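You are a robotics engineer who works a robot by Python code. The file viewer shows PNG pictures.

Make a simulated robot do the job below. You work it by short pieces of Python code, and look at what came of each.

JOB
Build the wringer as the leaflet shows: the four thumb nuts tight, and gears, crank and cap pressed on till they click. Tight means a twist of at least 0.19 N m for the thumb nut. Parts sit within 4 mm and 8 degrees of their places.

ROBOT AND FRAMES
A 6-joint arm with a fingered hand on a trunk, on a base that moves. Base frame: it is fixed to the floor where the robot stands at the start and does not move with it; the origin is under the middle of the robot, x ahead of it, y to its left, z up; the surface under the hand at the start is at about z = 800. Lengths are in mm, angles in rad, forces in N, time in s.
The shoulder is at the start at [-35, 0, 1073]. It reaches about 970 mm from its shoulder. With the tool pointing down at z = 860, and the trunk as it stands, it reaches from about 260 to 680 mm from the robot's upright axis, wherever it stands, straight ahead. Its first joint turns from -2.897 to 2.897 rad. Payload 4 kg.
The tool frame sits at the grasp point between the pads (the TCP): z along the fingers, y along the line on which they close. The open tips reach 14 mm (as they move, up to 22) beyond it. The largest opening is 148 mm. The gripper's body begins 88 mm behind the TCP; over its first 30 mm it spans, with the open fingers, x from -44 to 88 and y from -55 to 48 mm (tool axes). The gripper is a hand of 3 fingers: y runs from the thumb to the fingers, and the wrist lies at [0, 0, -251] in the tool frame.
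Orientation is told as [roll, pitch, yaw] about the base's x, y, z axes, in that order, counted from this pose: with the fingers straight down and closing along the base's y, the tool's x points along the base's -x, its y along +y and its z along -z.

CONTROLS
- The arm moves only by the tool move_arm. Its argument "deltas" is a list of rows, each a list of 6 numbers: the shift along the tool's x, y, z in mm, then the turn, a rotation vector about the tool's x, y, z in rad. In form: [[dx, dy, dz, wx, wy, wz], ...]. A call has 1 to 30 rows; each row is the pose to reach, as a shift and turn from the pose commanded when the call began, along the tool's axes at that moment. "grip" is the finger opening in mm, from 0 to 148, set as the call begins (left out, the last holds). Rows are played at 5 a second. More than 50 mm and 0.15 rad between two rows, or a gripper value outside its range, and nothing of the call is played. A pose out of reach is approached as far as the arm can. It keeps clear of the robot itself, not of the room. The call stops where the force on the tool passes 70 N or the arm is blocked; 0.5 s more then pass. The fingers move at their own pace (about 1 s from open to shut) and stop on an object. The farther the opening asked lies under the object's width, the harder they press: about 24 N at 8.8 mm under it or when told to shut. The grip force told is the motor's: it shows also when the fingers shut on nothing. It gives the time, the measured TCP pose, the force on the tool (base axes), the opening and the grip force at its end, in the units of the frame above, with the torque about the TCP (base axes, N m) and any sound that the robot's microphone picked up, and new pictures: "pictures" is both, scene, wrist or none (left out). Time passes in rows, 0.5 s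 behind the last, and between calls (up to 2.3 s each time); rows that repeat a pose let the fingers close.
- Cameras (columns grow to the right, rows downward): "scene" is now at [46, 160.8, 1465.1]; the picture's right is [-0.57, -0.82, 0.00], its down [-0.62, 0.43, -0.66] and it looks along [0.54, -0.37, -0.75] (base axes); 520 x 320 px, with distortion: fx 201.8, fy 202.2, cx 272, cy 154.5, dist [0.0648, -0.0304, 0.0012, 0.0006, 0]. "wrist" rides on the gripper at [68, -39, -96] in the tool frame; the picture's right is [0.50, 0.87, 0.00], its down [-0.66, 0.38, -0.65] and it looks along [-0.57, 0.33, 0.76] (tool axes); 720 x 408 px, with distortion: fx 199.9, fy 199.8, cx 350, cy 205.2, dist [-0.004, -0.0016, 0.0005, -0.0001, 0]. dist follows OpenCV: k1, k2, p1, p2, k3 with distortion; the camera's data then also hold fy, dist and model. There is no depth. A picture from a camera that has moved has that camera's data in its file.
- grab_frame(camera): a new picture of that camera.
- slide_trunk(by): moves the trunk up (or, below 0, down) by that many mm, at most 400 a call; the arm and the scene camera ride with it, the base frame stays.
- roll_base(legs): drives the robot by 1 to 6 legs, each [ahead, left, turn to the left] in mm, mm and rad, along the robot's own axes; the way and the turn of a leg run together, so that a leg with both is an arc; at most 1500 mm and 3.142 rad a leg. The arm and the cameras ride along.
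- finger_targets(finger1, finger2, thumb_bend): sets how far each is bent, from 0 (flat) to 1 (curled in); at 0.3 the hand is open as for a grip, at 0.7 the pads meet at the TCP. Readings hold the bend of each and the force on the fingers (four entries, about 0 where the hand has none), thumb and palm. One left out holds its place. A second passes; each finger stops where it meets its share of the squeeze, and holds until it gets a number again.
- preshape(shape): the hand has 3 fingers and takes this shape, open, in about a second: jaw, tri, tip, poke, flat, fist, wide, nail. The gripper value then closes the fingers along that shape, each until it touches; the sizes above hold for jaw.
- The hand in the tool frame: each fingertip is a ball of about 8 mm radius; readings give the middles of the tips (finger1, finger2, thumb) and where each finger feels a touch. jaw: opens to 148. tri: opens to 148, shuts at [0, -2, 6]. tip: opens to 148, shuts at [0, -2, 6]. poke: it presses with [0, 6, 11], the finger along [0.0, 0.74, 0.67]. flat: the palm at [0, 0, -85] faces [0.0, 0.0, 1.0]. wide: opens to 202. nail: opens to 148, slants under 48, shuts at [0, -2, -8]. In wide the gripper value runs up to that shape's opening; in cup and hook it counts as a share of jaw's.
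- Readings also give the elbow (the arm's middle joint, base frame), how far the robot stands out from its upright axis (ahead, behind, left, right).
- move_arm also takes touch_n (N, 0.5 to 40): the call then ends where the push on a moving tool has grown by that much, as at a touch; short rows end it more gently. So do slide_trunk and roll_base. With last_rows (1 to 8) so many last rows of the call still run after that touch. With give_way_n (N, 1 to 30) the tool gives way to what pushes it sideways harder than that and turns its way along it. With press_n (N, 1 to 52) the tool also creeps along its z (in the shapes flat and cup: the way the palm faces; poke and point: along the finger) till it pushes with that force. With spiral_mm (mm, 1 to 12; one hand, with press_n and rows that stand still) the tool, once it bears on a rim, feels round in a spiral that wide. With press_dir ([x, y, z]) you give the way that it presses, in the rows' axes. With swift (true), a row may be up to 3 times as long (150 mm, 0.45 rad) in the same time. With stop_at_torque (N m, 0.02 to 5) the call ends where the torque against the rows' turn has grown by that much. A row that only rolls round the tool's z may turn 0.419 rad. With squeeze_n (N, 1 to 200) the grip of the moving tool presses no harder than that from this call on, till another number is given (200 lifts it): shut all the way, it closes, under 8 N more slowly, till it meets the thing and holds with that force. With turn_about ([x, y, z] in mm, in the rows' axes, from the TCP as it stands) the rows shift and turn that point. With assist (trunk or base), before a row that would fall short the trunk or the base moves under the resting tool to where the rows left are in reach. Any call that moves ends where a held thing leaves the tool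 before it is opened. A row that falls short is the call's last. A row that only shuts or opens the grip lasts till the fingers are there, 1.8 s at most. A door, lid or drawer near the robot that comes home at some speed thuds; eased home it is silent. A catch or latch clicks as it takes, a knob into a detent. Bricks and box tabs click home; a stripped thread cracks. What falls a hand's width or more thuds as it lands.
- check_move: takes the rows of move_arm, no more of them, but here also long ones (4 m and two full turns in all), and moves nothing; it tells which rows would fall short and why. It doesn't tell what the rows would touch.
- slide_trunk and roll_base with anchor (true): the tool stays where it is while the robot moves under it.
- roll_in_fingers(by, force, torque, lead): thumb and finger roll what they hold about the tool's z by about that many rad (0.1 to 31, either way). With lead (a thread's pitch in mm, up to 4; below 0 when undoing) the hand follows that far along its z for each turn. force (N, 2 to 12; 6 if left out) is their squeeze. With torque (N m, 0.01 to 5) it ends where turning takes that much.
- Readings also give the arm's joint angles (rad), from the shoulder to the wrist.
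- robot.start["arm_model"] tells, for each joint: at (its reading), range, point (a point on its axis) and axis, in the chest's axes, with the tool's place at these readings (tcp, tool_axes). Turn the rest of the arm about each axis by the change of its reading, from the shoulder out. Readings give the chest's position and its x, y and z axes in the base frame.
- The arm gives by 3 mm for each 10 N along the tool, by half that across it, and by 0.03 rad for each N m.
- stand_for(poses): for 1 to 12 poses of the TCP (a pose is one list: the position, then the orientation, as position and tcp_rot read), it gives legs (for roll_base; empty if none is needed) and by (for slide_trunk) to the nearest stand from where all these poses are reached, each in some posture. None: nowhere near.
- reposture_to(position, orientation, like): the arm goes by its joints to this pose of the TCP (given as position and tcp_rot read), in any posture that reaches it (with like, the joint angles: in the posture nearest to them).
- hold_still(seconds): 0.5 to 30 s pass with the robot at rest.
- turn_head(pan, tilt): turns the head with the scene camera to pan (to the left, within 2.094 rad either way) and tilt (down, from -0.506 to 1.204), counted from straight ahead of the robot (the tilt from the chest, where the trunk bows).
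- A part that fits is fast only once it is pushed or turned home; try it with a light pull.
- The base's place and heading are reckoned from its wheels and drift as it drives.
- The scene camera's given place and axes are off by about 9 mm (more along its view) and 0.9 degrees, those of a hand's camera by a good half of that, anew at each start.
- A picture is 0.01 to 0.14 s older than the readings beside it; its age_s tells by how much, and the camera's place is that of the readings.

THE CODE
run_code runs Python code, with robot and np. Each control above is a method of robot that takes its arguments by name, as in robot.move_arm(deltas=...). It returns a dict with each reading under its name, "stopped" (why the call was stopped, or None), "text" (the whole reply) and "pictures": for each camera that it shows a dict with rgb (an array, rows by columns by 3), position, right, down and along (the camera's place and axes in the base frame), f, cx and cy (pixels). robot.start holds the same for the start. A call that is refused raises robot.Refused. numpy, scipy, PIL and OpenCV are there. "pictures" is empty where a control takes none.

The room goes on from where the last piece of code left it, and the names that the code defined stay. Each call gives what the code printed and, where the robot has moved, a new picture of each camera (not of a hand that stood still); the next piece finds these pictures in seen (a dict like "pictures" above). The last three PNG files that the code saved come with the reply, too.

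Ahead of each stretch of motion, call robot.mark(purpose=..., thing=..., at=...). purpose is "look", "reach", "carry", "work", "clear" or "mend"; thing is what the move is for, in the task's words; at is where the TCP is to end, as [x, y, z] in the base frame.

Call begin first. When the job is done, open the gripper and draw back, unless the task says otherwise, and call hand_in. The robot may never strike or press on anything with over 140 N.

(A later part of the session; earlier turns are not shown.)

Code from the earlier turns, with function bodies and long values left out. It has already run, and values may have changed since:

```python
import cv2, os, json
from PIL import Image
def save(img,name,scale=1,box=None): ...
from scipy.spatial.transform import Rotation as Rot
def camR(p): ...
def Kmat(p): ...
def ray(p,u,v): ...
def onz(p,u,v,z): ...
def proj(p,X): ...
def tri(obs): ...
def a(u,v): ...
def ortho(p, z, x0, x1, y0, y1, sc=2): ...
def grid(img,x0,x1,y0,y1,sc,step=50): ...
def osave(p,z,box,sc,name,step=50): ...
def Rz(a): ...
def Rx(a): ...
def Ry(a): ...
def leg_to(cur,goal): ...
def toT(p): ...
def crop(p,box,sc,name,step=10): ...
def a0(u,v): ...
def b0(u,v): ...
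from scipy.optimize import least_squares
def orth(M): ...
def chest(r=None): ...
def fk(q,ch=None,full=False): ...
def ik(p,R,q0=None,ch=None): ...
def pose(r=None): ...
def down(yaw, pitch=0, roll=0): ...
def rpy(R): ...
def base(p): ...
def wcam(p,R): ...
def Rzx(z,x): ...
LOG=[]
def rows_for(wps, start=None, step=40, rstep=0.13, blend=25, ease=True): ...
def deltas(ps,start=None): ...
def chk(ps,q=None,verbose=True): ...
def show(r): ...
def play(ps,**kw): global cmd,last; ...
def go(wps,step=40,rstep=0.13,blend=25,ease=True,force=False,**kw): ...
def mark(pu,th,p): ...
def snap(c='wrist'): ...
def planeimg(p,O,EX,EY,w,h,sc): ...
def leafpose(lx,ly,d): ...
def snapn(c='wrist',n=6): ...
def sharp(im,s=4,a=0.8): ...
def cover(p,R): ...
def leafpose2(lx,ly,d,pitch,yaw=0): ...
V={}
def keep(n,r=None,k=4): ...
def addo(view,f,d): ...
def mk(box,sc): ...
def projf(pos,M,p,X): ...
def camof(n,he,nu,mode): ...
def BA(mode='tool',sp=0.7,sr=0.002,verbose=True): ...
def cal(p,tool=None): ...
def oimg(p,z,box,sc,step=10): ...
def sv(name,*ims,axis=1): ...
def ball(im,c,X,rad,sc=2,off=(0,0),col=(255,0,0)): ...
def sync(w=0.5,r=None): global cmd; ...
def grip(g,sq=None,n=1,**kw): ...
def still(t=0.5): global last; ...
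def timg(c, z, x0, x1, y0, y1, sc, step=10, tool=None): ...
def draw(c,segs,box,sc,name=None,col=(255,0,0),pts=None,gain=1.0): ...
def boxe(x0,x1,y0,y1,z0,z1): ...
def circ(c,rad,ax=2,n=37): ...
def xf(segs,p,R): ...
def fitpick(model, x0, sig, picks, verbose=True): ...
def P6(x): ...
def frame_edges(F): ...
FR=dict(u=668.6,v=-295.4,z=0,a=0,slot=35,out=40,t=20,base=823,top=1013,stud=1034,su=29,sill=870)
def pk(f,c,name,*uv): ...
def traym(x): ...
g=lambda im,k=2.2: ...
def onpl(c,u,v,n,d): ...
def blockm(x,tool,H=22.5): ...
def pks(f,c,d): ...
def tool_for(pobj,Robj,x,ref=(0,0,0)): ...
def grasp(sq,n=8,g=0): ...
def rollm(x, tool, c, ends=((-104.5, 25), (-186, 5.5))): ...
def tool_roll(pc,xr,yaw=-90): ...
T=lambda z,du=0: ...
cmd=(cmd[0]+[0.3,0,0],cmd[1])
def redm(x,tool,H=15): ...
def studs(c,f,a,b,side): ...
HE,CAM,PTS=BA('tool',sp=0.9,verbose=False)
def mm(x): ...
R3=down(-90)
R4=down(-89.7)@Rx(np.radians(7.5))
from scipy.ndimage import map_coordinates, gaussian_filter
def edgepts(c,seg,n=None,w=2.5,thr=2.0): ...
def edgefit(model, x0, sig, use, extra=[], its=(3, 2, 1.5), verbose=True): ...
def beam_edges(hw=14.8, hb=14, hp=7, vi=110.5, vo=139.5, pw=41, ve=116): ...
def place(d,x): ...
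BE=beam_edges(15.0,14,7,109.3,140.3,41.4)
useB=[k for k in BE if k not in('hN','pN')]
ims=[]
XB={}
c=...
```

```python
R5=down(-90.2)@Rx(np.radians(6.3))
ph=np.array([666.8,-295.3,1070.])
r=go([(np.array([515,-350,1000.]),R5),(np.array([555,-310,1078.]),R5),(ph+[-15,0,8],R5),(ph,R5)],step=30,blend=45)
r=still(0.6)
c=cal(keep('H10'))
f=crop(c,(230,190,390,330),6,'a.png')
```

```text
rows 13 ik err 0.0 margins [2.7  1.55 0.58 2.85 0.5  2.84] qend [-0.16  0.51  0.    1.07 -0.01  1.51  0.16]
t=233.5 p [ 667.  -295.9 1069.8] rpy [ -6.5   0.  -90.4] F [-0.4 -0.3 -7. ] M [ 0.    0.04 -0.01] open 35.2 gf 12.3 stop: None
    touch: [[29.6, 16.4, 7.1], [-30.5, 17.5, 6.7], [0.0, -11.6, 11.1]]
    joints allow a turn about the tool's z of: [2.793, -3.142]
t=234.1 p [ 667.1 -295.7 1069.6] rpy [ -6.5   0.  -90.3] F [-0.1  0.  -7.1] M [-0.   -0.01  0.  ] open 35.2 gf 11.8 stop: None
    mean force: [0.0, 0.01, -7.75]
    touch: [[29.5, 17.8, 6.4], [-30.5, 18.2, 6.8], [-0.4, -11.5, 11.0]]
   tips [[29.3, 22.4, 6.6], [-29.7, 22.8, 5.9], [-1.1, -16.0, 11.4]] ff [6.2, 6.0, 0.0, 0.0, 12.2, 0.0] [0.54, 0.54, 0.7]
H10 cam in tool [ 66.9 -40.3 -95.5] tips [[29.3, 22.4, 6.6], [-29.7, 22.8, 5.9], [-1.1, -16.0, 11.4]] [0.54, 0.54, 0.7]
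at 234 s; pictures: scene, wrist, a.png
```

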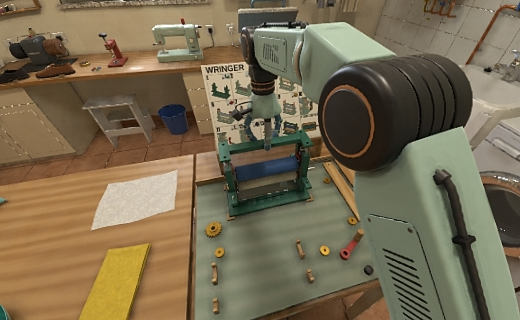

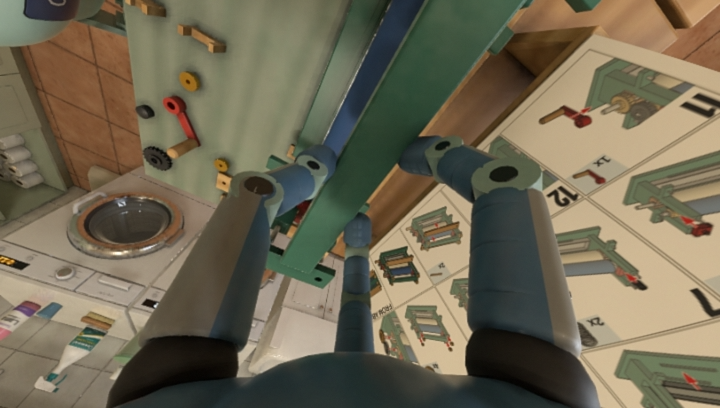

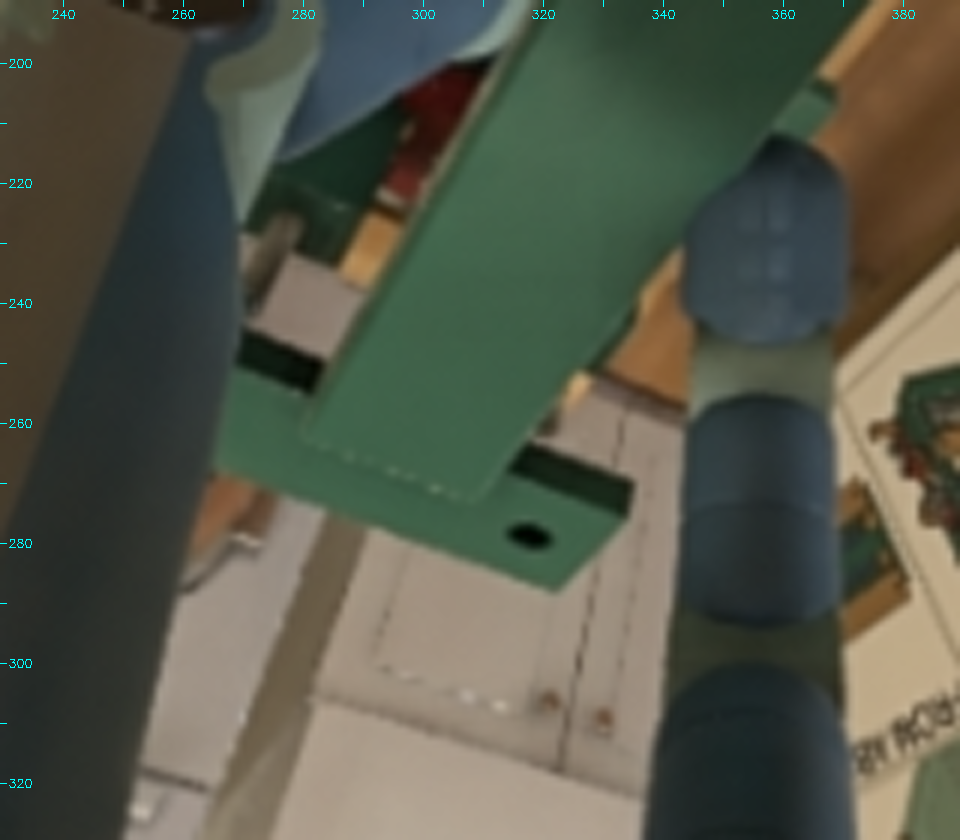

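```python
tp,tR=c['tool']
x=edgefit(lambda x:place(BE,x),[tp[0]+2,tp[1]-.3,tp[2]-19.8,0,0,0.1],[3,.5,.5,.2,2,1],[(c,k) for k in useB],its=(3,2,1.5,1.5));XB['H10']=x
def studsegs(du=0,dv=0):
    s=[]
    for u in(639.2,697.7):
        for v in(-170.4,-420.5):
            p=np.array([u+du,v+dv,0]);s+=[circ(p+[0,0,1034],2),circ(p+[0,0,1032.8],3),circ(p+[0,0,1011.5],3)]
    return s
print(FR)
segs=list(place(BE,x).values())+studsegs()
im1=draw(c,segs,(255,205,345,295),9,None,col=(255,255,0),gain=1.6);im2=draw(c,[],(255,205,345,295),9,None,gain=1.8)
sv('a.png',im1,im2)
draw(c,list(place(BE,x).values())+studsegs()+list(frame_edges(FR)),(280,0,600,200),4.5,'b.png',col=(255,255,0),gain=1.4);
```

```text
x [ 667.83 -295.76 1050.87    0.66   -0.12    0.23] 
sd [0.09 0.43 0.25 0.12 0.23 0.04]
{'barN': (33, 0.02, 0.15), 'barN2': (16, 0.32, 0.37), 'barF': (35, -0.16, 0.49), 'pin_t': (8, 0.11, 0.11), 'pin_b': (7, 0.13, 0.24), 'pinN_t': (3, -0.03, 0.02), 'pinN_b': (3, -0.24, 0.05), 'pout': (20, -0.17, 0.12), 'pF': (5, 0.29, 0.09), 'hF': (19, -0.15, 0.19)}
{'u': 668.6, 'v': -295.4, 'z': 0, 'a': 0, 'slot': 36, 'out': 40, 't': 18, 'base': 823, 'top': 1011.5, 'stud': 1034, 'su': 29, 'sill': 877}
at 234 s; pictures: a.png, b.png
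```

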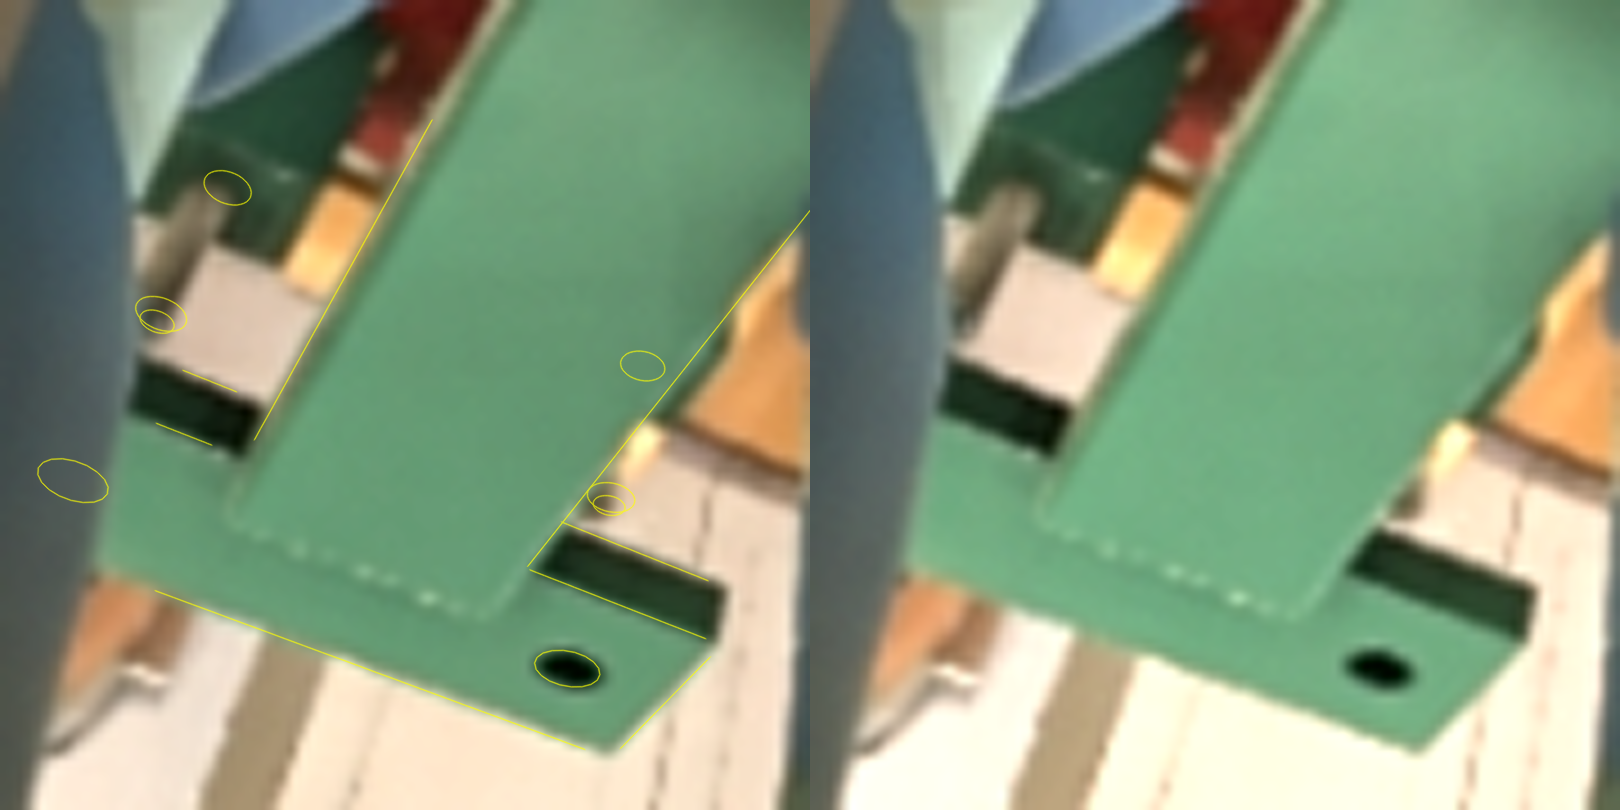

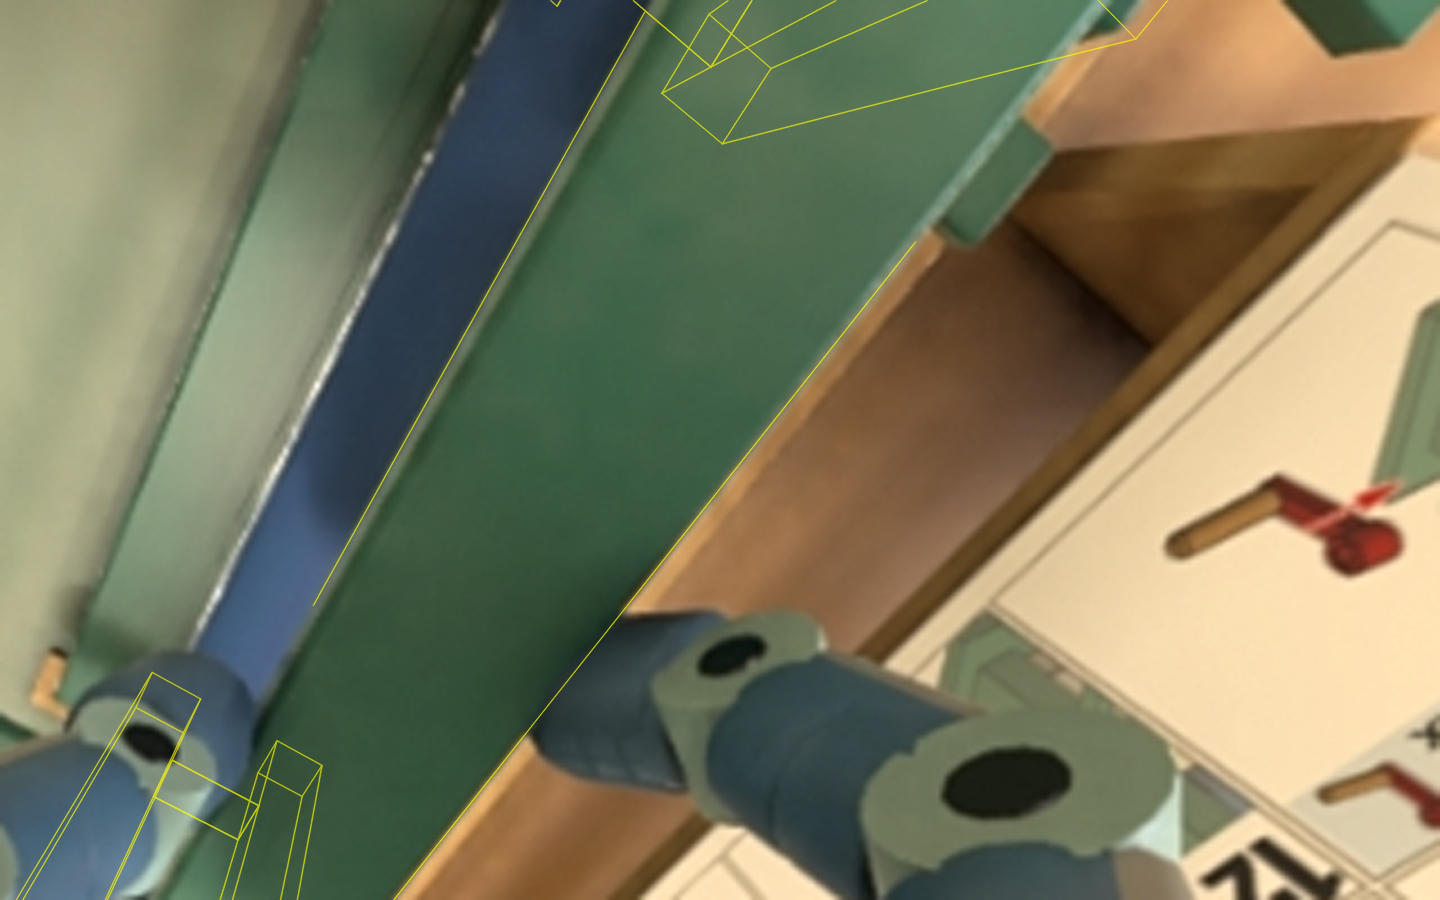

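```python
f9=mk((255,205),9)
for nm,uv,z in [('front base',(212,200),1011.5),('front top',(148,325),1034),('back top',(599,508),1034),('hole',(567,668),1057),('hole',(567,668),1056)]:
    print(nm,onz(c,*f9(*uv)[1:],z).round(2))
def linefit(c,seg,z,w=3):
    q=edgepts(c,seg,w=w);P=np.array([onz(c,*k,z) for k in q]);A=np.polyfit(P[:,1]+295.5,P[:,0],1)
    for i in range(3):
        e=P[:,0]-np.polyval(A,P[:,1]+295.5);ok=abs(e)<max(2*np.median(abs(e)),.2);A=np.polyfit(P[ok,1]+295.5,P[ok,0],1)
    print('n',ok.sum(),len(P),'u',A[1].round(2),'yaw',(-np.degrees(A[0])).round(2),'rms',e[ok].std().round(2));return P
linefit(c,[(599,-180,823),(599,-410,823)],823)
linefit(c,[(643.5,-190,948),(643.5,-345,948)],948)
linefit(c,[(652.8,-205,1064),(652.8,-275,1064)],1064)
linefit(c,[(652.8,-335,1064),(652.8,-400,1064)],1064)
linefit(c,[(682.8,-190,1064),(682.8,-400,1064)],1064)
Image.fromarray(oimg(c,1064,(630,720,-445,-170),5,10)).save('a.png')
s=CAM['S3']|{'rgb':snapn('scene',10)['rgb']}
im1=draw(s,[],(210,125,320,175),13,None,gain=1.8)
sv('b.png',im1)
```

```text
front base [ 638.17 -423.86 1011.5 ]
front top [ 638.5  -421.78 1034.  ]
back top [ 696.95 -421.79 1034.  ]
hole [ 697.22 -419.79 1057.  ]
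hole [ 697.69 -421.44 1056.  ]
n 28 33 u 598.66 yaw 0.19 rms 0.08
n 21 24 u 641.21 yaw 0.07 rms 0.08
n 22 33 u 654.37 yaw 1.45 rms 0.24
n 15 21 u 652.13 yaw 0.5 rms 0.14
n 26 36 u 683.25 yaw 0.27 rms 0.18
at 234 s; pictures: a.png, b.png
```

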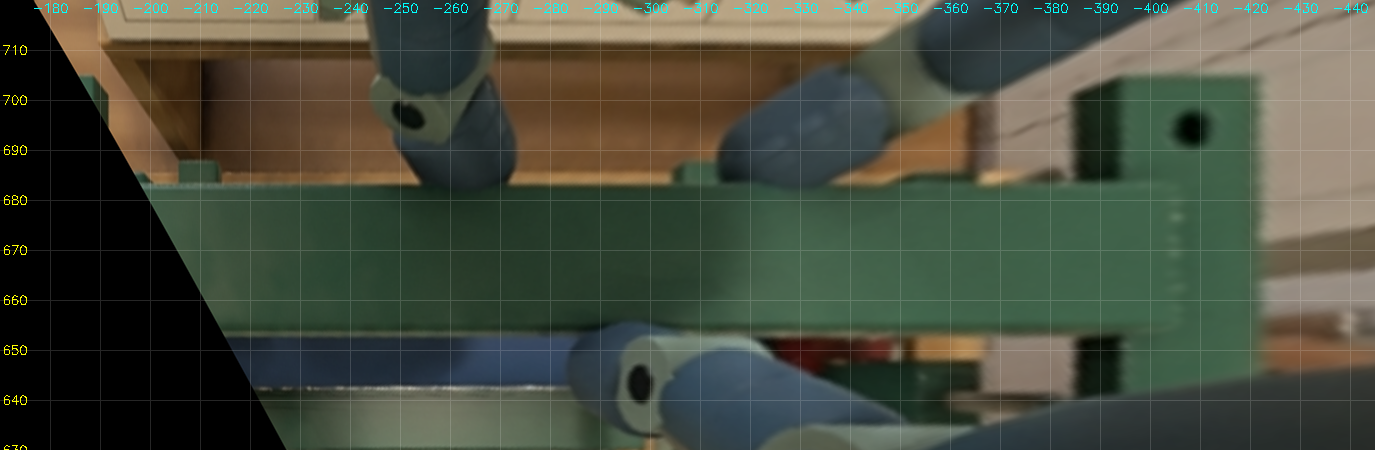

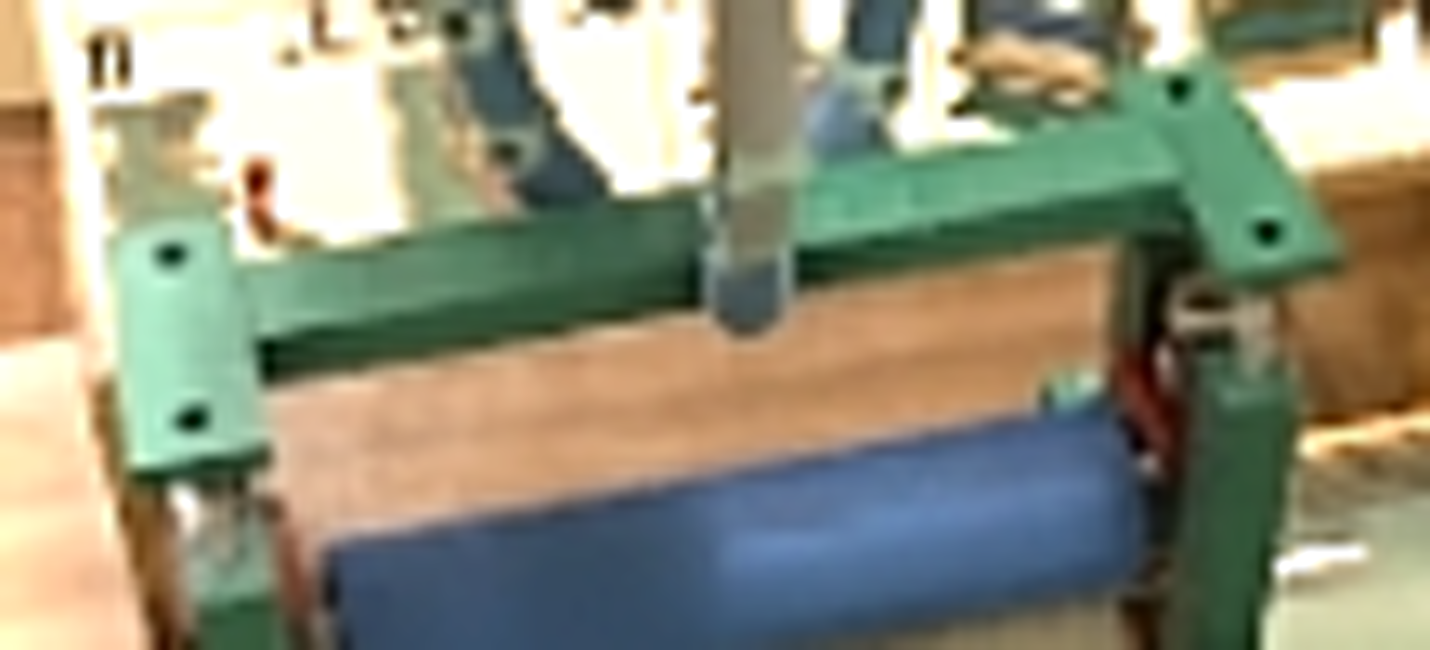

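```python
p0=cmd[0]+[-0.5,-0.7,0]
r=go([(np.r_[p0[:2],1058.],R5)],step=8,ease=False)
r=go([(np.r_[p0[:2],1028.],R5)],step=3,ease=False,touch_n=3.5)
print(r['fingertips'],r['finger forces'],r['bend'])
c=cal(keep('H11'))
f=crop(c,(230,190,390,330),6,'a.png')
```

```text
rows 2 ik err 0.0 margins [2.7  1.55 1.05 2.85 0.52 2.84] qend [-0.16  0.51  0.    1.1  -0.01  1.47  0.16]
t=235.0 p [ 666.  -297.2 1057. ] rpy [ -6.4   0.1 -90.3] F [ 0.   0.1 -7.8] M [-0.04  0.01  0.  ] open 35.2 gf 11.4 stop: None
    touch: [[30.4, 17.4, 6.7], [-30.5, 17.3, 6.8], [0.4, -13.2, 11.2]]
    joints allow a turn about the tool's z of: [2.793, -3.142]
rows 10 ik err 0.0 margins [2.7  1.54 1.07 2.85 0.54 2.84] qend [-0.16  0.52  0.    1.16 -0.01  1.4   0.16]
t=236.0 p [ 666.6 -295.3 1054.3] rpy [ -6.5   0.1 -90.4] F [ 0.4 -0.  -8.2] M [-0.01 -0.01 -0.01] open 35.2 gf 12.2 stop: stopped in row 2: the force on the tool changed by as much as was asked; the commanded pose now lies on the row's line, as far along as the tool got
    touch: [[29.9, 17.2, 7.1], [-29.2, 17.9, 7.3], [-0.1, -12.8, 11.4]]
    joints allow a turn about the tool's z of: [2.793, -3.142]
    stopped in row 2: the force on the tool changed by as much as was asked; the commanded pose now lies on the row's line, as far along as the tool got
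[[29.3, 22.4, 6.6], [-29.7, 22.8, 5.9], [-1.1, -16.0, 11.4]] [6.2, 6.0, 0.1, 0.0, 12.3, 0.1] [0.54, 0.54, 0.7]
H11 cam in tool [ 67.2 -40.  -97.3] tips [[29.3, 22.4, 6.6], [-29.7, 22.8, 5.9], [-1.1, -16.0, 11.4]] [0.54, 0.54, 0.7]
at 236 s; pictures: scene, wrist, a.png
```

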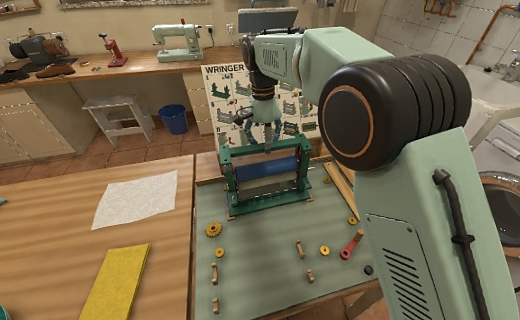

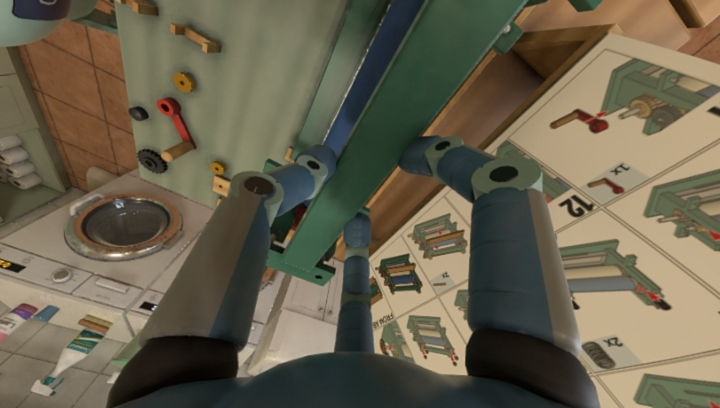

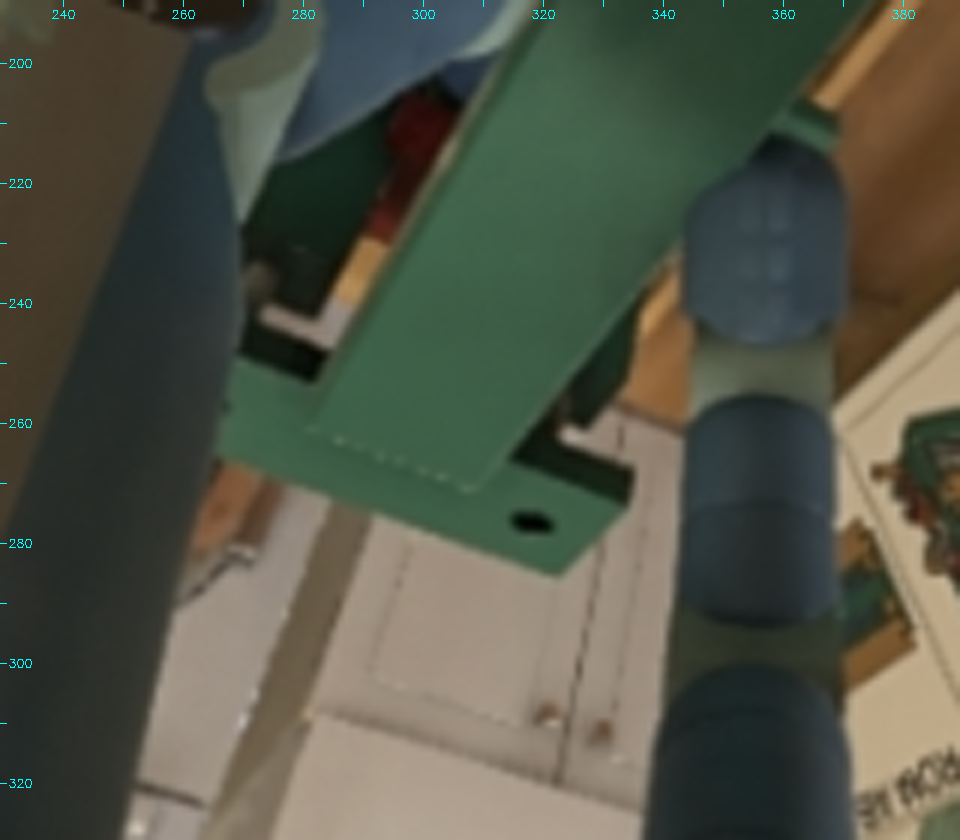

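```python
tp,tR=c['tool']
x=edgefit(lambda x:place(BE,x),[tp[0]+1,tp[1]-.1,tp[2]-19,2,0,0.1],[3,.5,.5,2,2,1],[(c,k) for k in useB],its=(3,2,1.5,1.5));XB['H11']=x
linefit(c,[(599,-180,823),(599,-410,823)],823);linefit(c,[(643.5,-190,948),(643.5,-345,948)],948)
sN=snapn('scene',16);print(sN['position'],V['S3']['position'],camR(sN).round(4),camR(V['S3']).round(4))
s=CAM['S3']|{'rgb':sN['rgb']}
box=(212,128,318,172)
im1=draw(s,studsegs(),box,14,None,gain=1.5,col=(255,0,0))
s0=CAM['S3']|{'rgb':V['S3']['rgb']}
im2=draw(s0,studsegs(),box,14,None,gain=1.5,col=(255,0,0))
sv('a.png',im1,im2,axis=0)
print([k for k,r_ in enumerate(LOG[-40:]) if r_.get('pictures')])
```

```text
x [ 666.69 -293.53 1038.79    2.77    0.45    0.04] 
sd [0.09 0.66 0.29 0.14 0.23 0.05]
{'barN': (35, 0.02, 0.1), 'barN2': (15, 0.22, 0.27), 'barF': (32, -0.2, 0.57), 'pin_t': (8, -0.04, 0.21), 'pin_b': (7, -0.19, 0.37), 'pinN_t': (3, 0.2, 0.05), 'pinN_b': (3, 0.05, 0.02), 'pout': (20, 0.06, 0.11), 'pF': (5, 0.34, 0.12), 'hF': (19, -0.25, 0.21)}
n 28 34 u 598.92 yaw 0.1 rms 0.09
n 19 21 u 641.18 yaw -0.16 rms 0.05
[ 189.095 -195.53  1474.1  ] [ 188.242 -195.583 1474.1  ] [[-0.252 -0.661  0.706]
 [-0.968  0.172 -0.184]
 [ 0.    -0.73  -0.683]] [[-0.252 -0.661  0.707]
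 [-0.968  0.172 -0.184]
 [ 0.    -0.73  -0.683]]
[]
at 236 s; pictures: a.png
```

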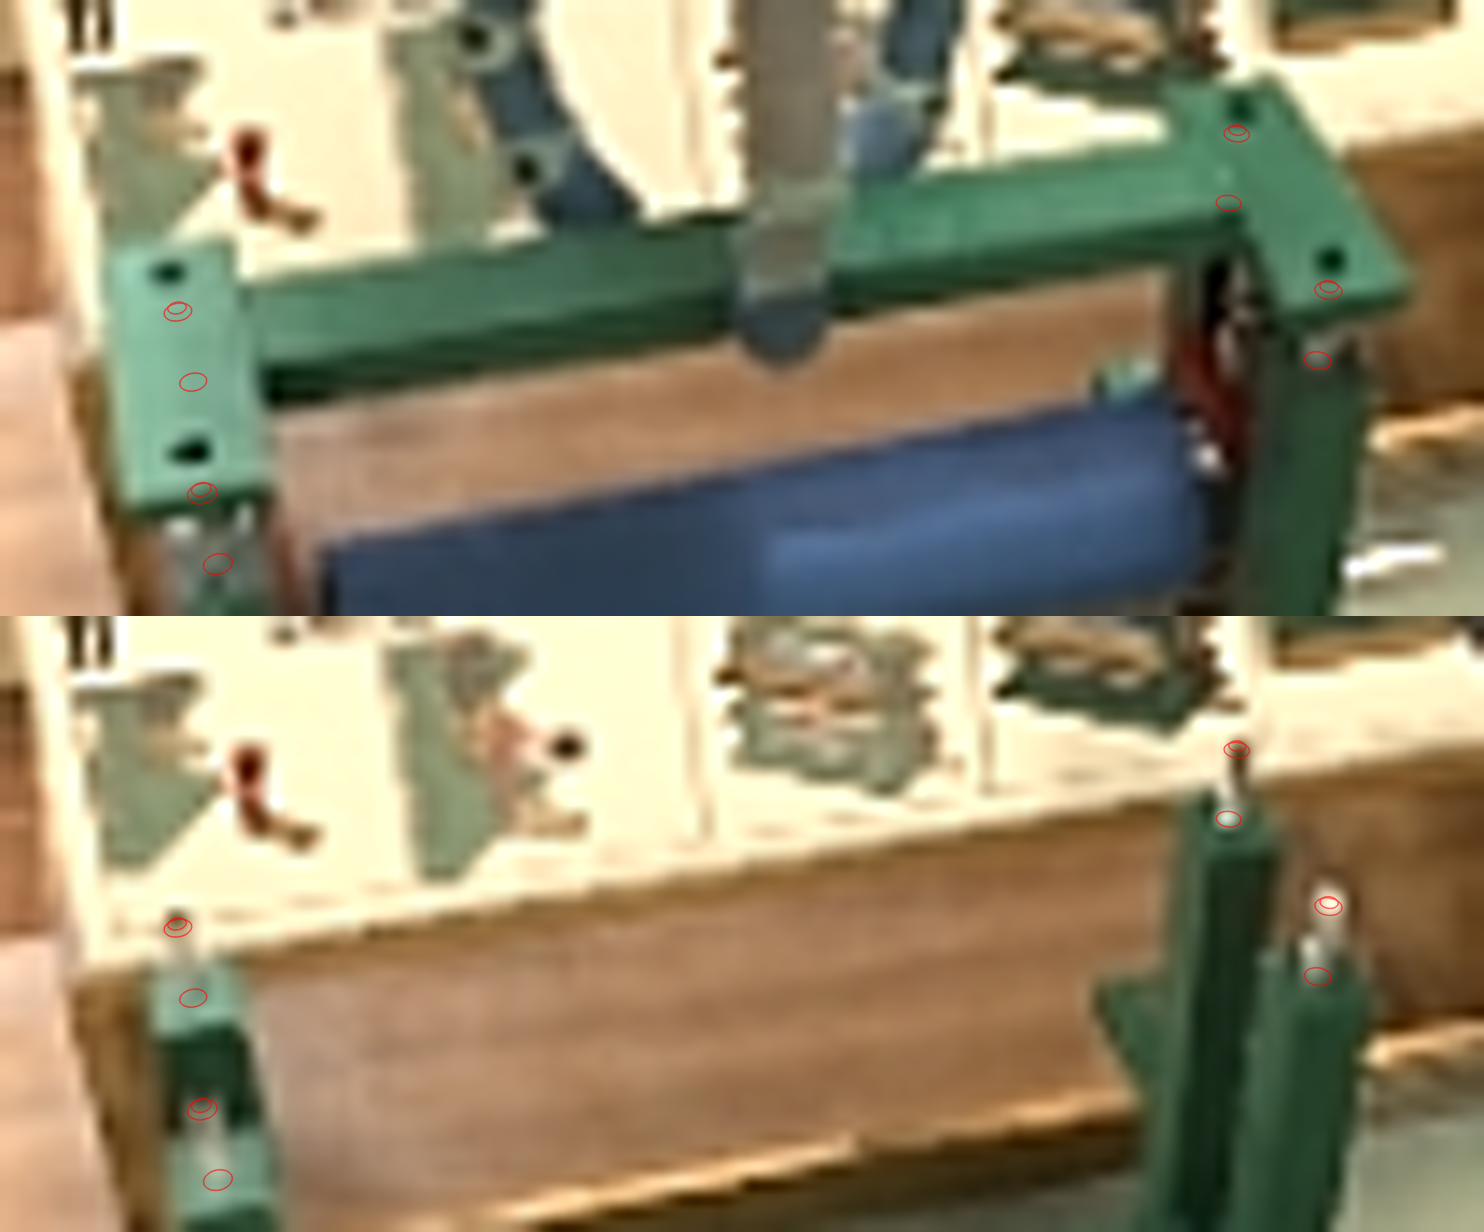

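```python
pc,Rc=cmd;piv=np.array([pc[0]+1,-420.5,pc[2]-18]);ps=[]
for k in range(1,15):
    s_=min(1,(k+2)/16);psi=-np.radians(0.33)*np.sin(2*np.pi*max(k-1,0)/6)*(k<14)
    Q=Rz(psi)@Rx(-np.radians(1.5)*s_)
    ps.append((piv+Q@(pc-piv)+[0,-0.4,-3.2*s_],Q@Rc))
mark('work','beam',ps[-1][0])
r=play(ps,touch_n=7)
r=still(0.5)
c=cal(keep('H12'))
f=crop(c,(230,190,390,330),6,'a.png')
s=CAM['S3']|{'rgb':snapn('scene',16)['rgb']};draw(s,studsegs(),box,14,'b.png',gain=1.5,col=(255,0,0));
```

```text
t=239.3 p [ 667.5 -296.  1049.6] rpy [ -6.7  -1.5 -90.1] F [-2.3 -1.  -7.5] M [ 0.01 -0.    0.02] open 35.2 gf 12.3 stop: None
    touch: [[29.7, 17.3, 6.7], [-30.0, 16.6, 6.6], [-0.4, -11.7, 10.3]]
    joints allow a turn about the tool's z of: [2.793, -3.142]
t=239.8 p [ 667.5 -296.  1049.7] rpy [ -6.7  -1.5 -90.1] F [-0.6 -0.  -7.2] M [0.   0.04 0.02] open 35.2 gf 13.3 stop: None
    mean force: [-0.95, -0.25, -7.08]
    touch: [[30.1, 16.7, 6.9], [-30.1, 17.6, 6.7], [0.3, -11.4, 11.9]]
   tips [[29.3, 22.4, 6.6], [-29.7, 22.8, 5.9], [-1.1, -16.0, 11.4]] ff [6.2, 5.7, 0.1, 0.1, 13.0, 0.0] [0.54, 0.54, 0.7]
H12 cam in tool [ 67.7 -40.6 -96. ] tips [[29.3, 22.4, 6.6], [-29.7, 22.8, 5.9], [-1.1, -16.0, 11.4]] [0.54, 0.54, 0.7]
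at 240 s; pictures: scene, wrist, a.png, b.png
```

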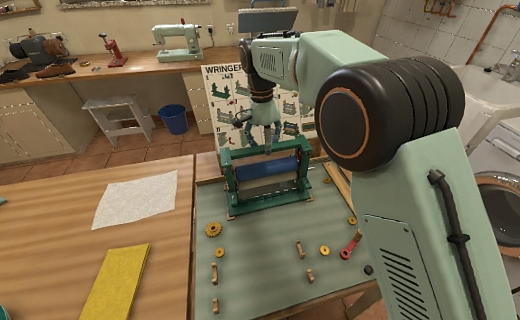

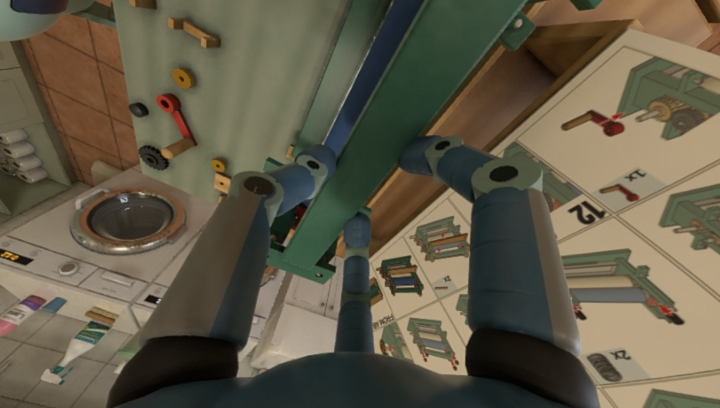

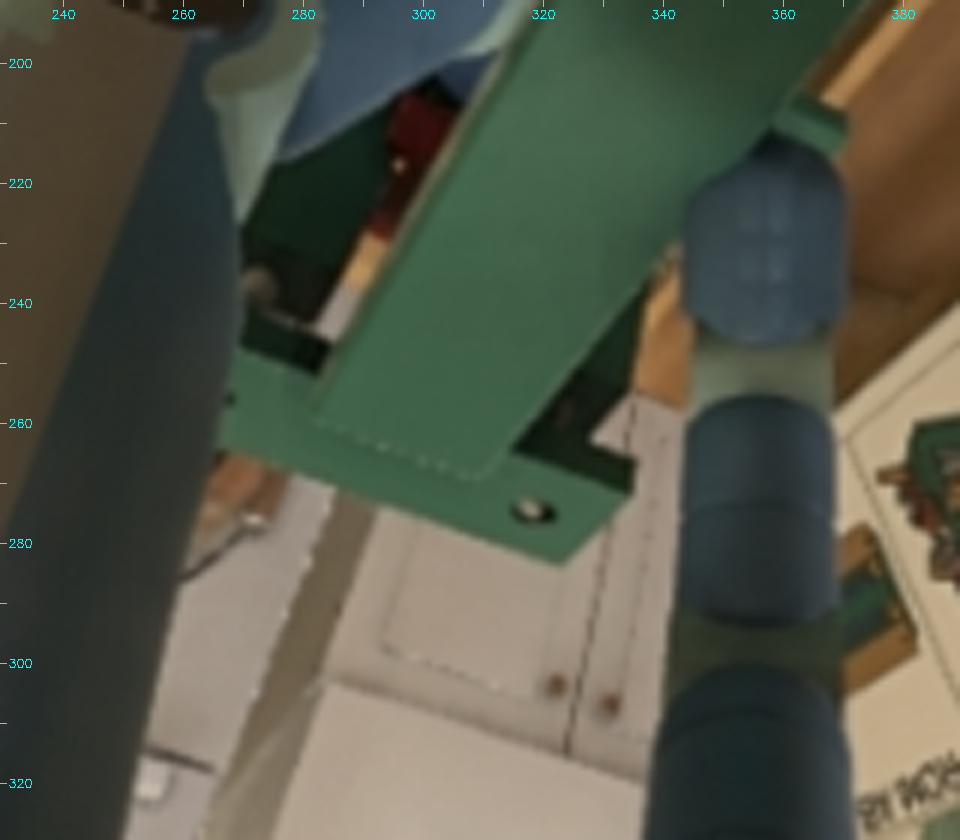

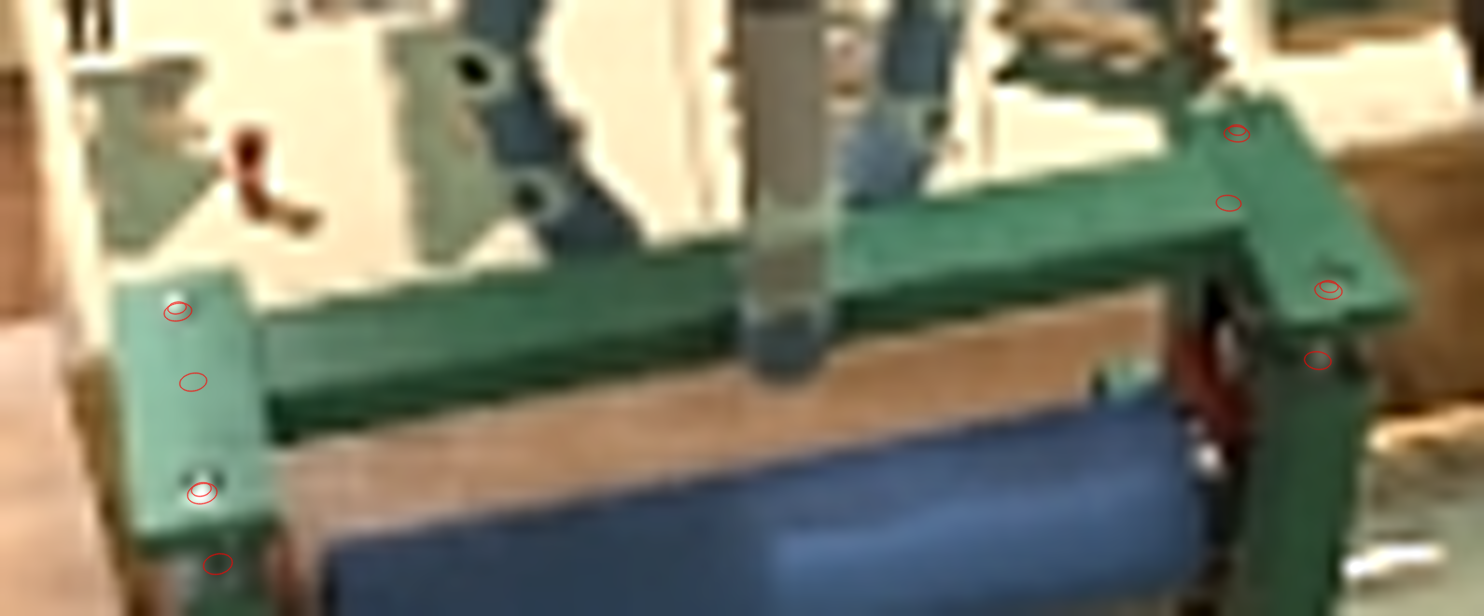

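```python
mark('carry','beam',cmd[0]+[0,0,-18])
r=go([(cmd[0]+[-0.5,0,-22],cmd[1])],step=3,ease=False,touch_n=6.5)
r=still(0.5)
c=cal(keep('H13'))
f=crop(c,(230,190,390,330),6,'a.png')
s=CAM['S3']|{'rgb':snapn('scene',16)['rgb']};draw(s,studsegs(),(212,133,318,177),14,'b.png',gain=1.5,col=(255,0,0));
```

```text
rows 8 ik err 0.0 margins [2.69 1.53 1.08 2.83 0.55 2.82] qend [-0.17  0.53  0.    1.16 -0.03  1.4   0.18]
t=242.0 p [ 667.2 -296.3 1034.6] rpy [ -6.6  -1.5 -90.1] F [-0.1  0.  -4.2] M [-0.   -0.04 -0.01] open 35.2 gf 12.3 stop: stopped in row 8: the force on the tool changed by as much as was asked; the commanded pose now lies on the row's line, as far along as the tool got
    touch: [[29.2, 16.7, 6.7], [-29.5, 17.8, 6.7], [0.2, -12.1, 10.8]]
    joints allow a turn about the tool's z of: [2.793, -3.142]
    stopped in row 8: the force on the tool changed by as much as was asked; the commanded pose now lies on the row's line, as far along as the tool got
t=242.5 p [ 667.2 -296.3 1034.6] rpy [ -6.6  -1.5 -90.1] F [-0.4 -0.9 -5.6] M [ 0.03 -0.05 -0.01] open 35.2 gf 13.0 stop: None
    mean force: [-0.16, -0.24, -5.04]
    touch: [[30.0, 16.8, 7.5], [-30.6, 18.4, 6.8], [0.1, -11.5, 10.4]]
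   tips [[29.7, 22.7, 6.2], [-29.7, 22.8, 5.9], [-1.1, -16.0, 11.4]] ff [6.5, 6.1, 0.0, 0.0, 12.8, 0.0] [0.54, 0.54, 0.7]
H13 cam in tool [ 66.8 -40.2 -96.8] tips [[29.7, 22.7, 6.2], [-29.7, 22.8, 5.9], [-1.1, -16.0, 11.4]] [0.54, 0.54, 0.7]
at 242 s; pictures: scene, wrist, a.png, b.png
```

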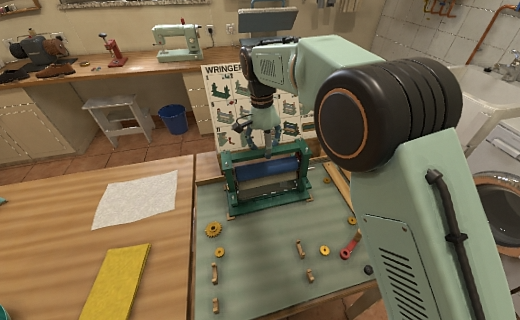

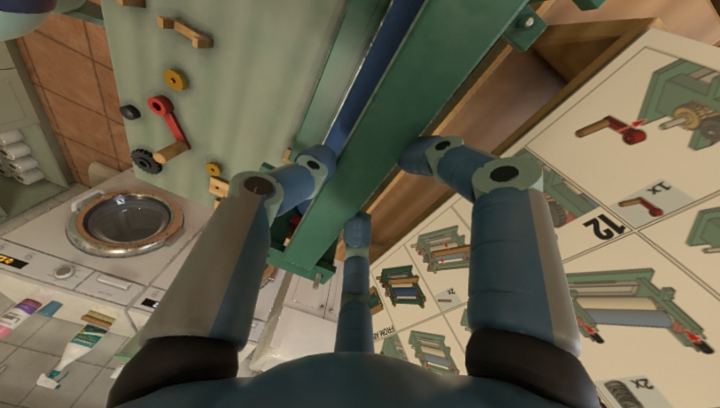

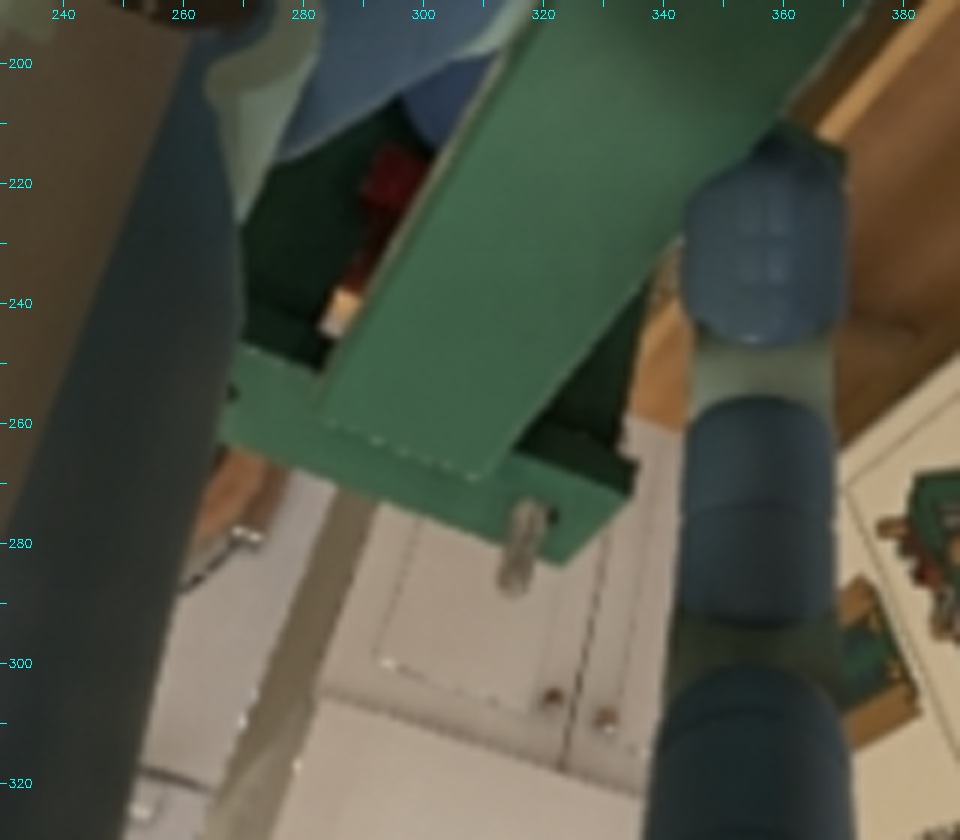

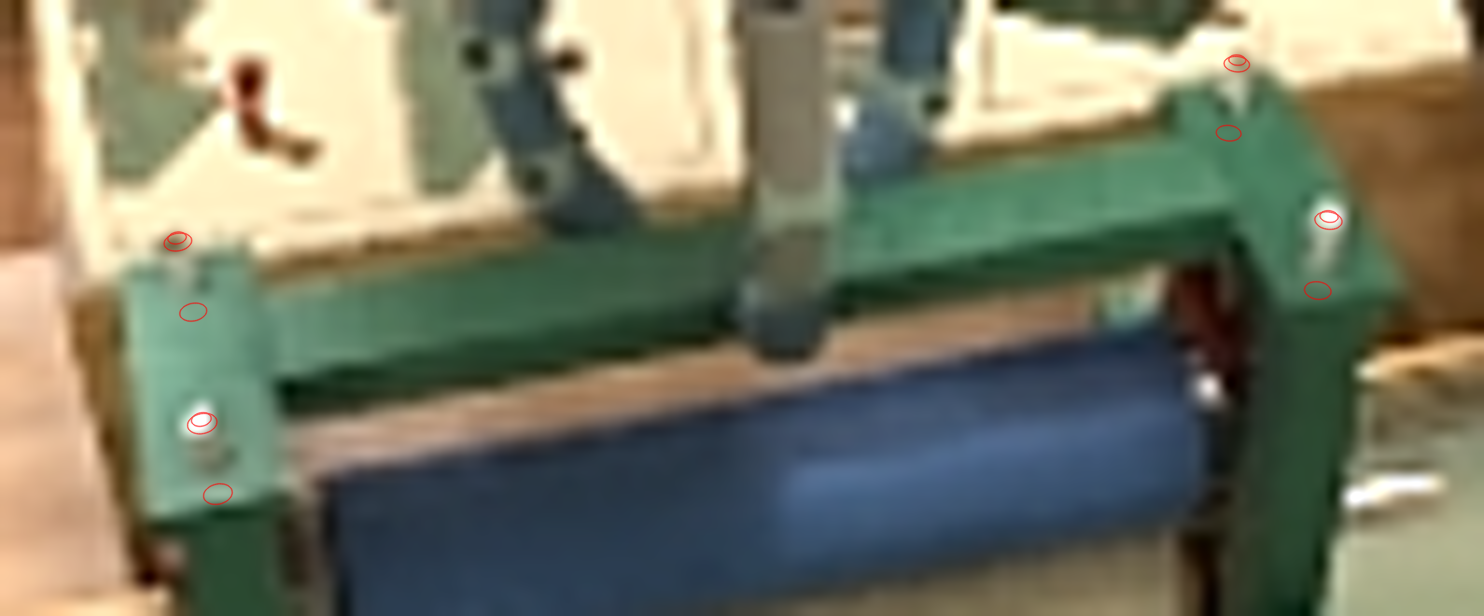

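```python
r=go([(cmd[0]+[0,0,-1.5],cmd[1])],step=3,ease=False)
mark('clear','beam',cmd[0]+[0,0,40])
r=robot.preshape(shape='tip');last=r;LOG.append(r);show(r);print(r['fingertips'],r['bend'])
c=cal(keep('H14'))
NUT={1:(489.5,-105.7),2:(413.1,-410.1),3:(477.7,-541.5),4:(659.4,-540.7)}
s=CAM['S3']|{'rgb':snapn('scene',16)['rgb']};draw(s,studsegs(),(212,133,318,177),14,'b.png',gain=1.5,col=(255,0,0));
# leaflet step 9
for n in ['L1','L2','L3']: print(n,V[n]['rgb'].shape)
sv('a.png',*[cv2.resize(V[n]['rgb'][0:260,60:660],None,fx=2.2,fy=2.2,interpolation=cv2.INTER_CUBIC) for n in ('L1','L3')],axis=0)
```

```text
rows 1 ik err 0.0 margins [2.69 1.53 1.1  2.83 0.58 2.83] qend [-0.17  0.53  0.    1.13 -0.04  1.43  0.17]
t=242.9 p [ 667.2 -296.3 1034.5] rpy [ -6.6  -1.5 -90.1] F [-0.6  0.3 -2.7] M [ 0.02 -0.02 -0.02] open 35.2 gf 12.6 stop: None
    touch: [[30.3, 16.7, 6.7], [-30.1, 17.5, 7.6], [-0.2, -12.4, 10.4]]
    joints allow a turn about the tool's z of: [2.793, -3.142]
t=243.8 p [ 666.9 -296.2 1034. ] rpy [ -6.7  -1.5 -90.1] F [-0.4 -0.5  0.8] M [ 0.01  0.03 -0.04] open 148.2 gf 0.0 stop: None
[[70.4, 41.1, 7.2], [-70.0, 40.7, 6.6], [0.1, -82.2, 6.7]] [0.31, 0.3, 0.3]
H14 cam in tool [ 68.9 -41.6 -95.5] tips [[70.4, 41.1, 7.2], [-70.0, 40.7, 6.6], [0.1, -82.2, 6.7]] [0.31, 0.3, 0.3]
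L1 (408, 720, 3)
L2 (408, 720, 3)
L3 (408, 720, 3)
at 244 s; pictures: scene, wrist, b.png, a.png
```

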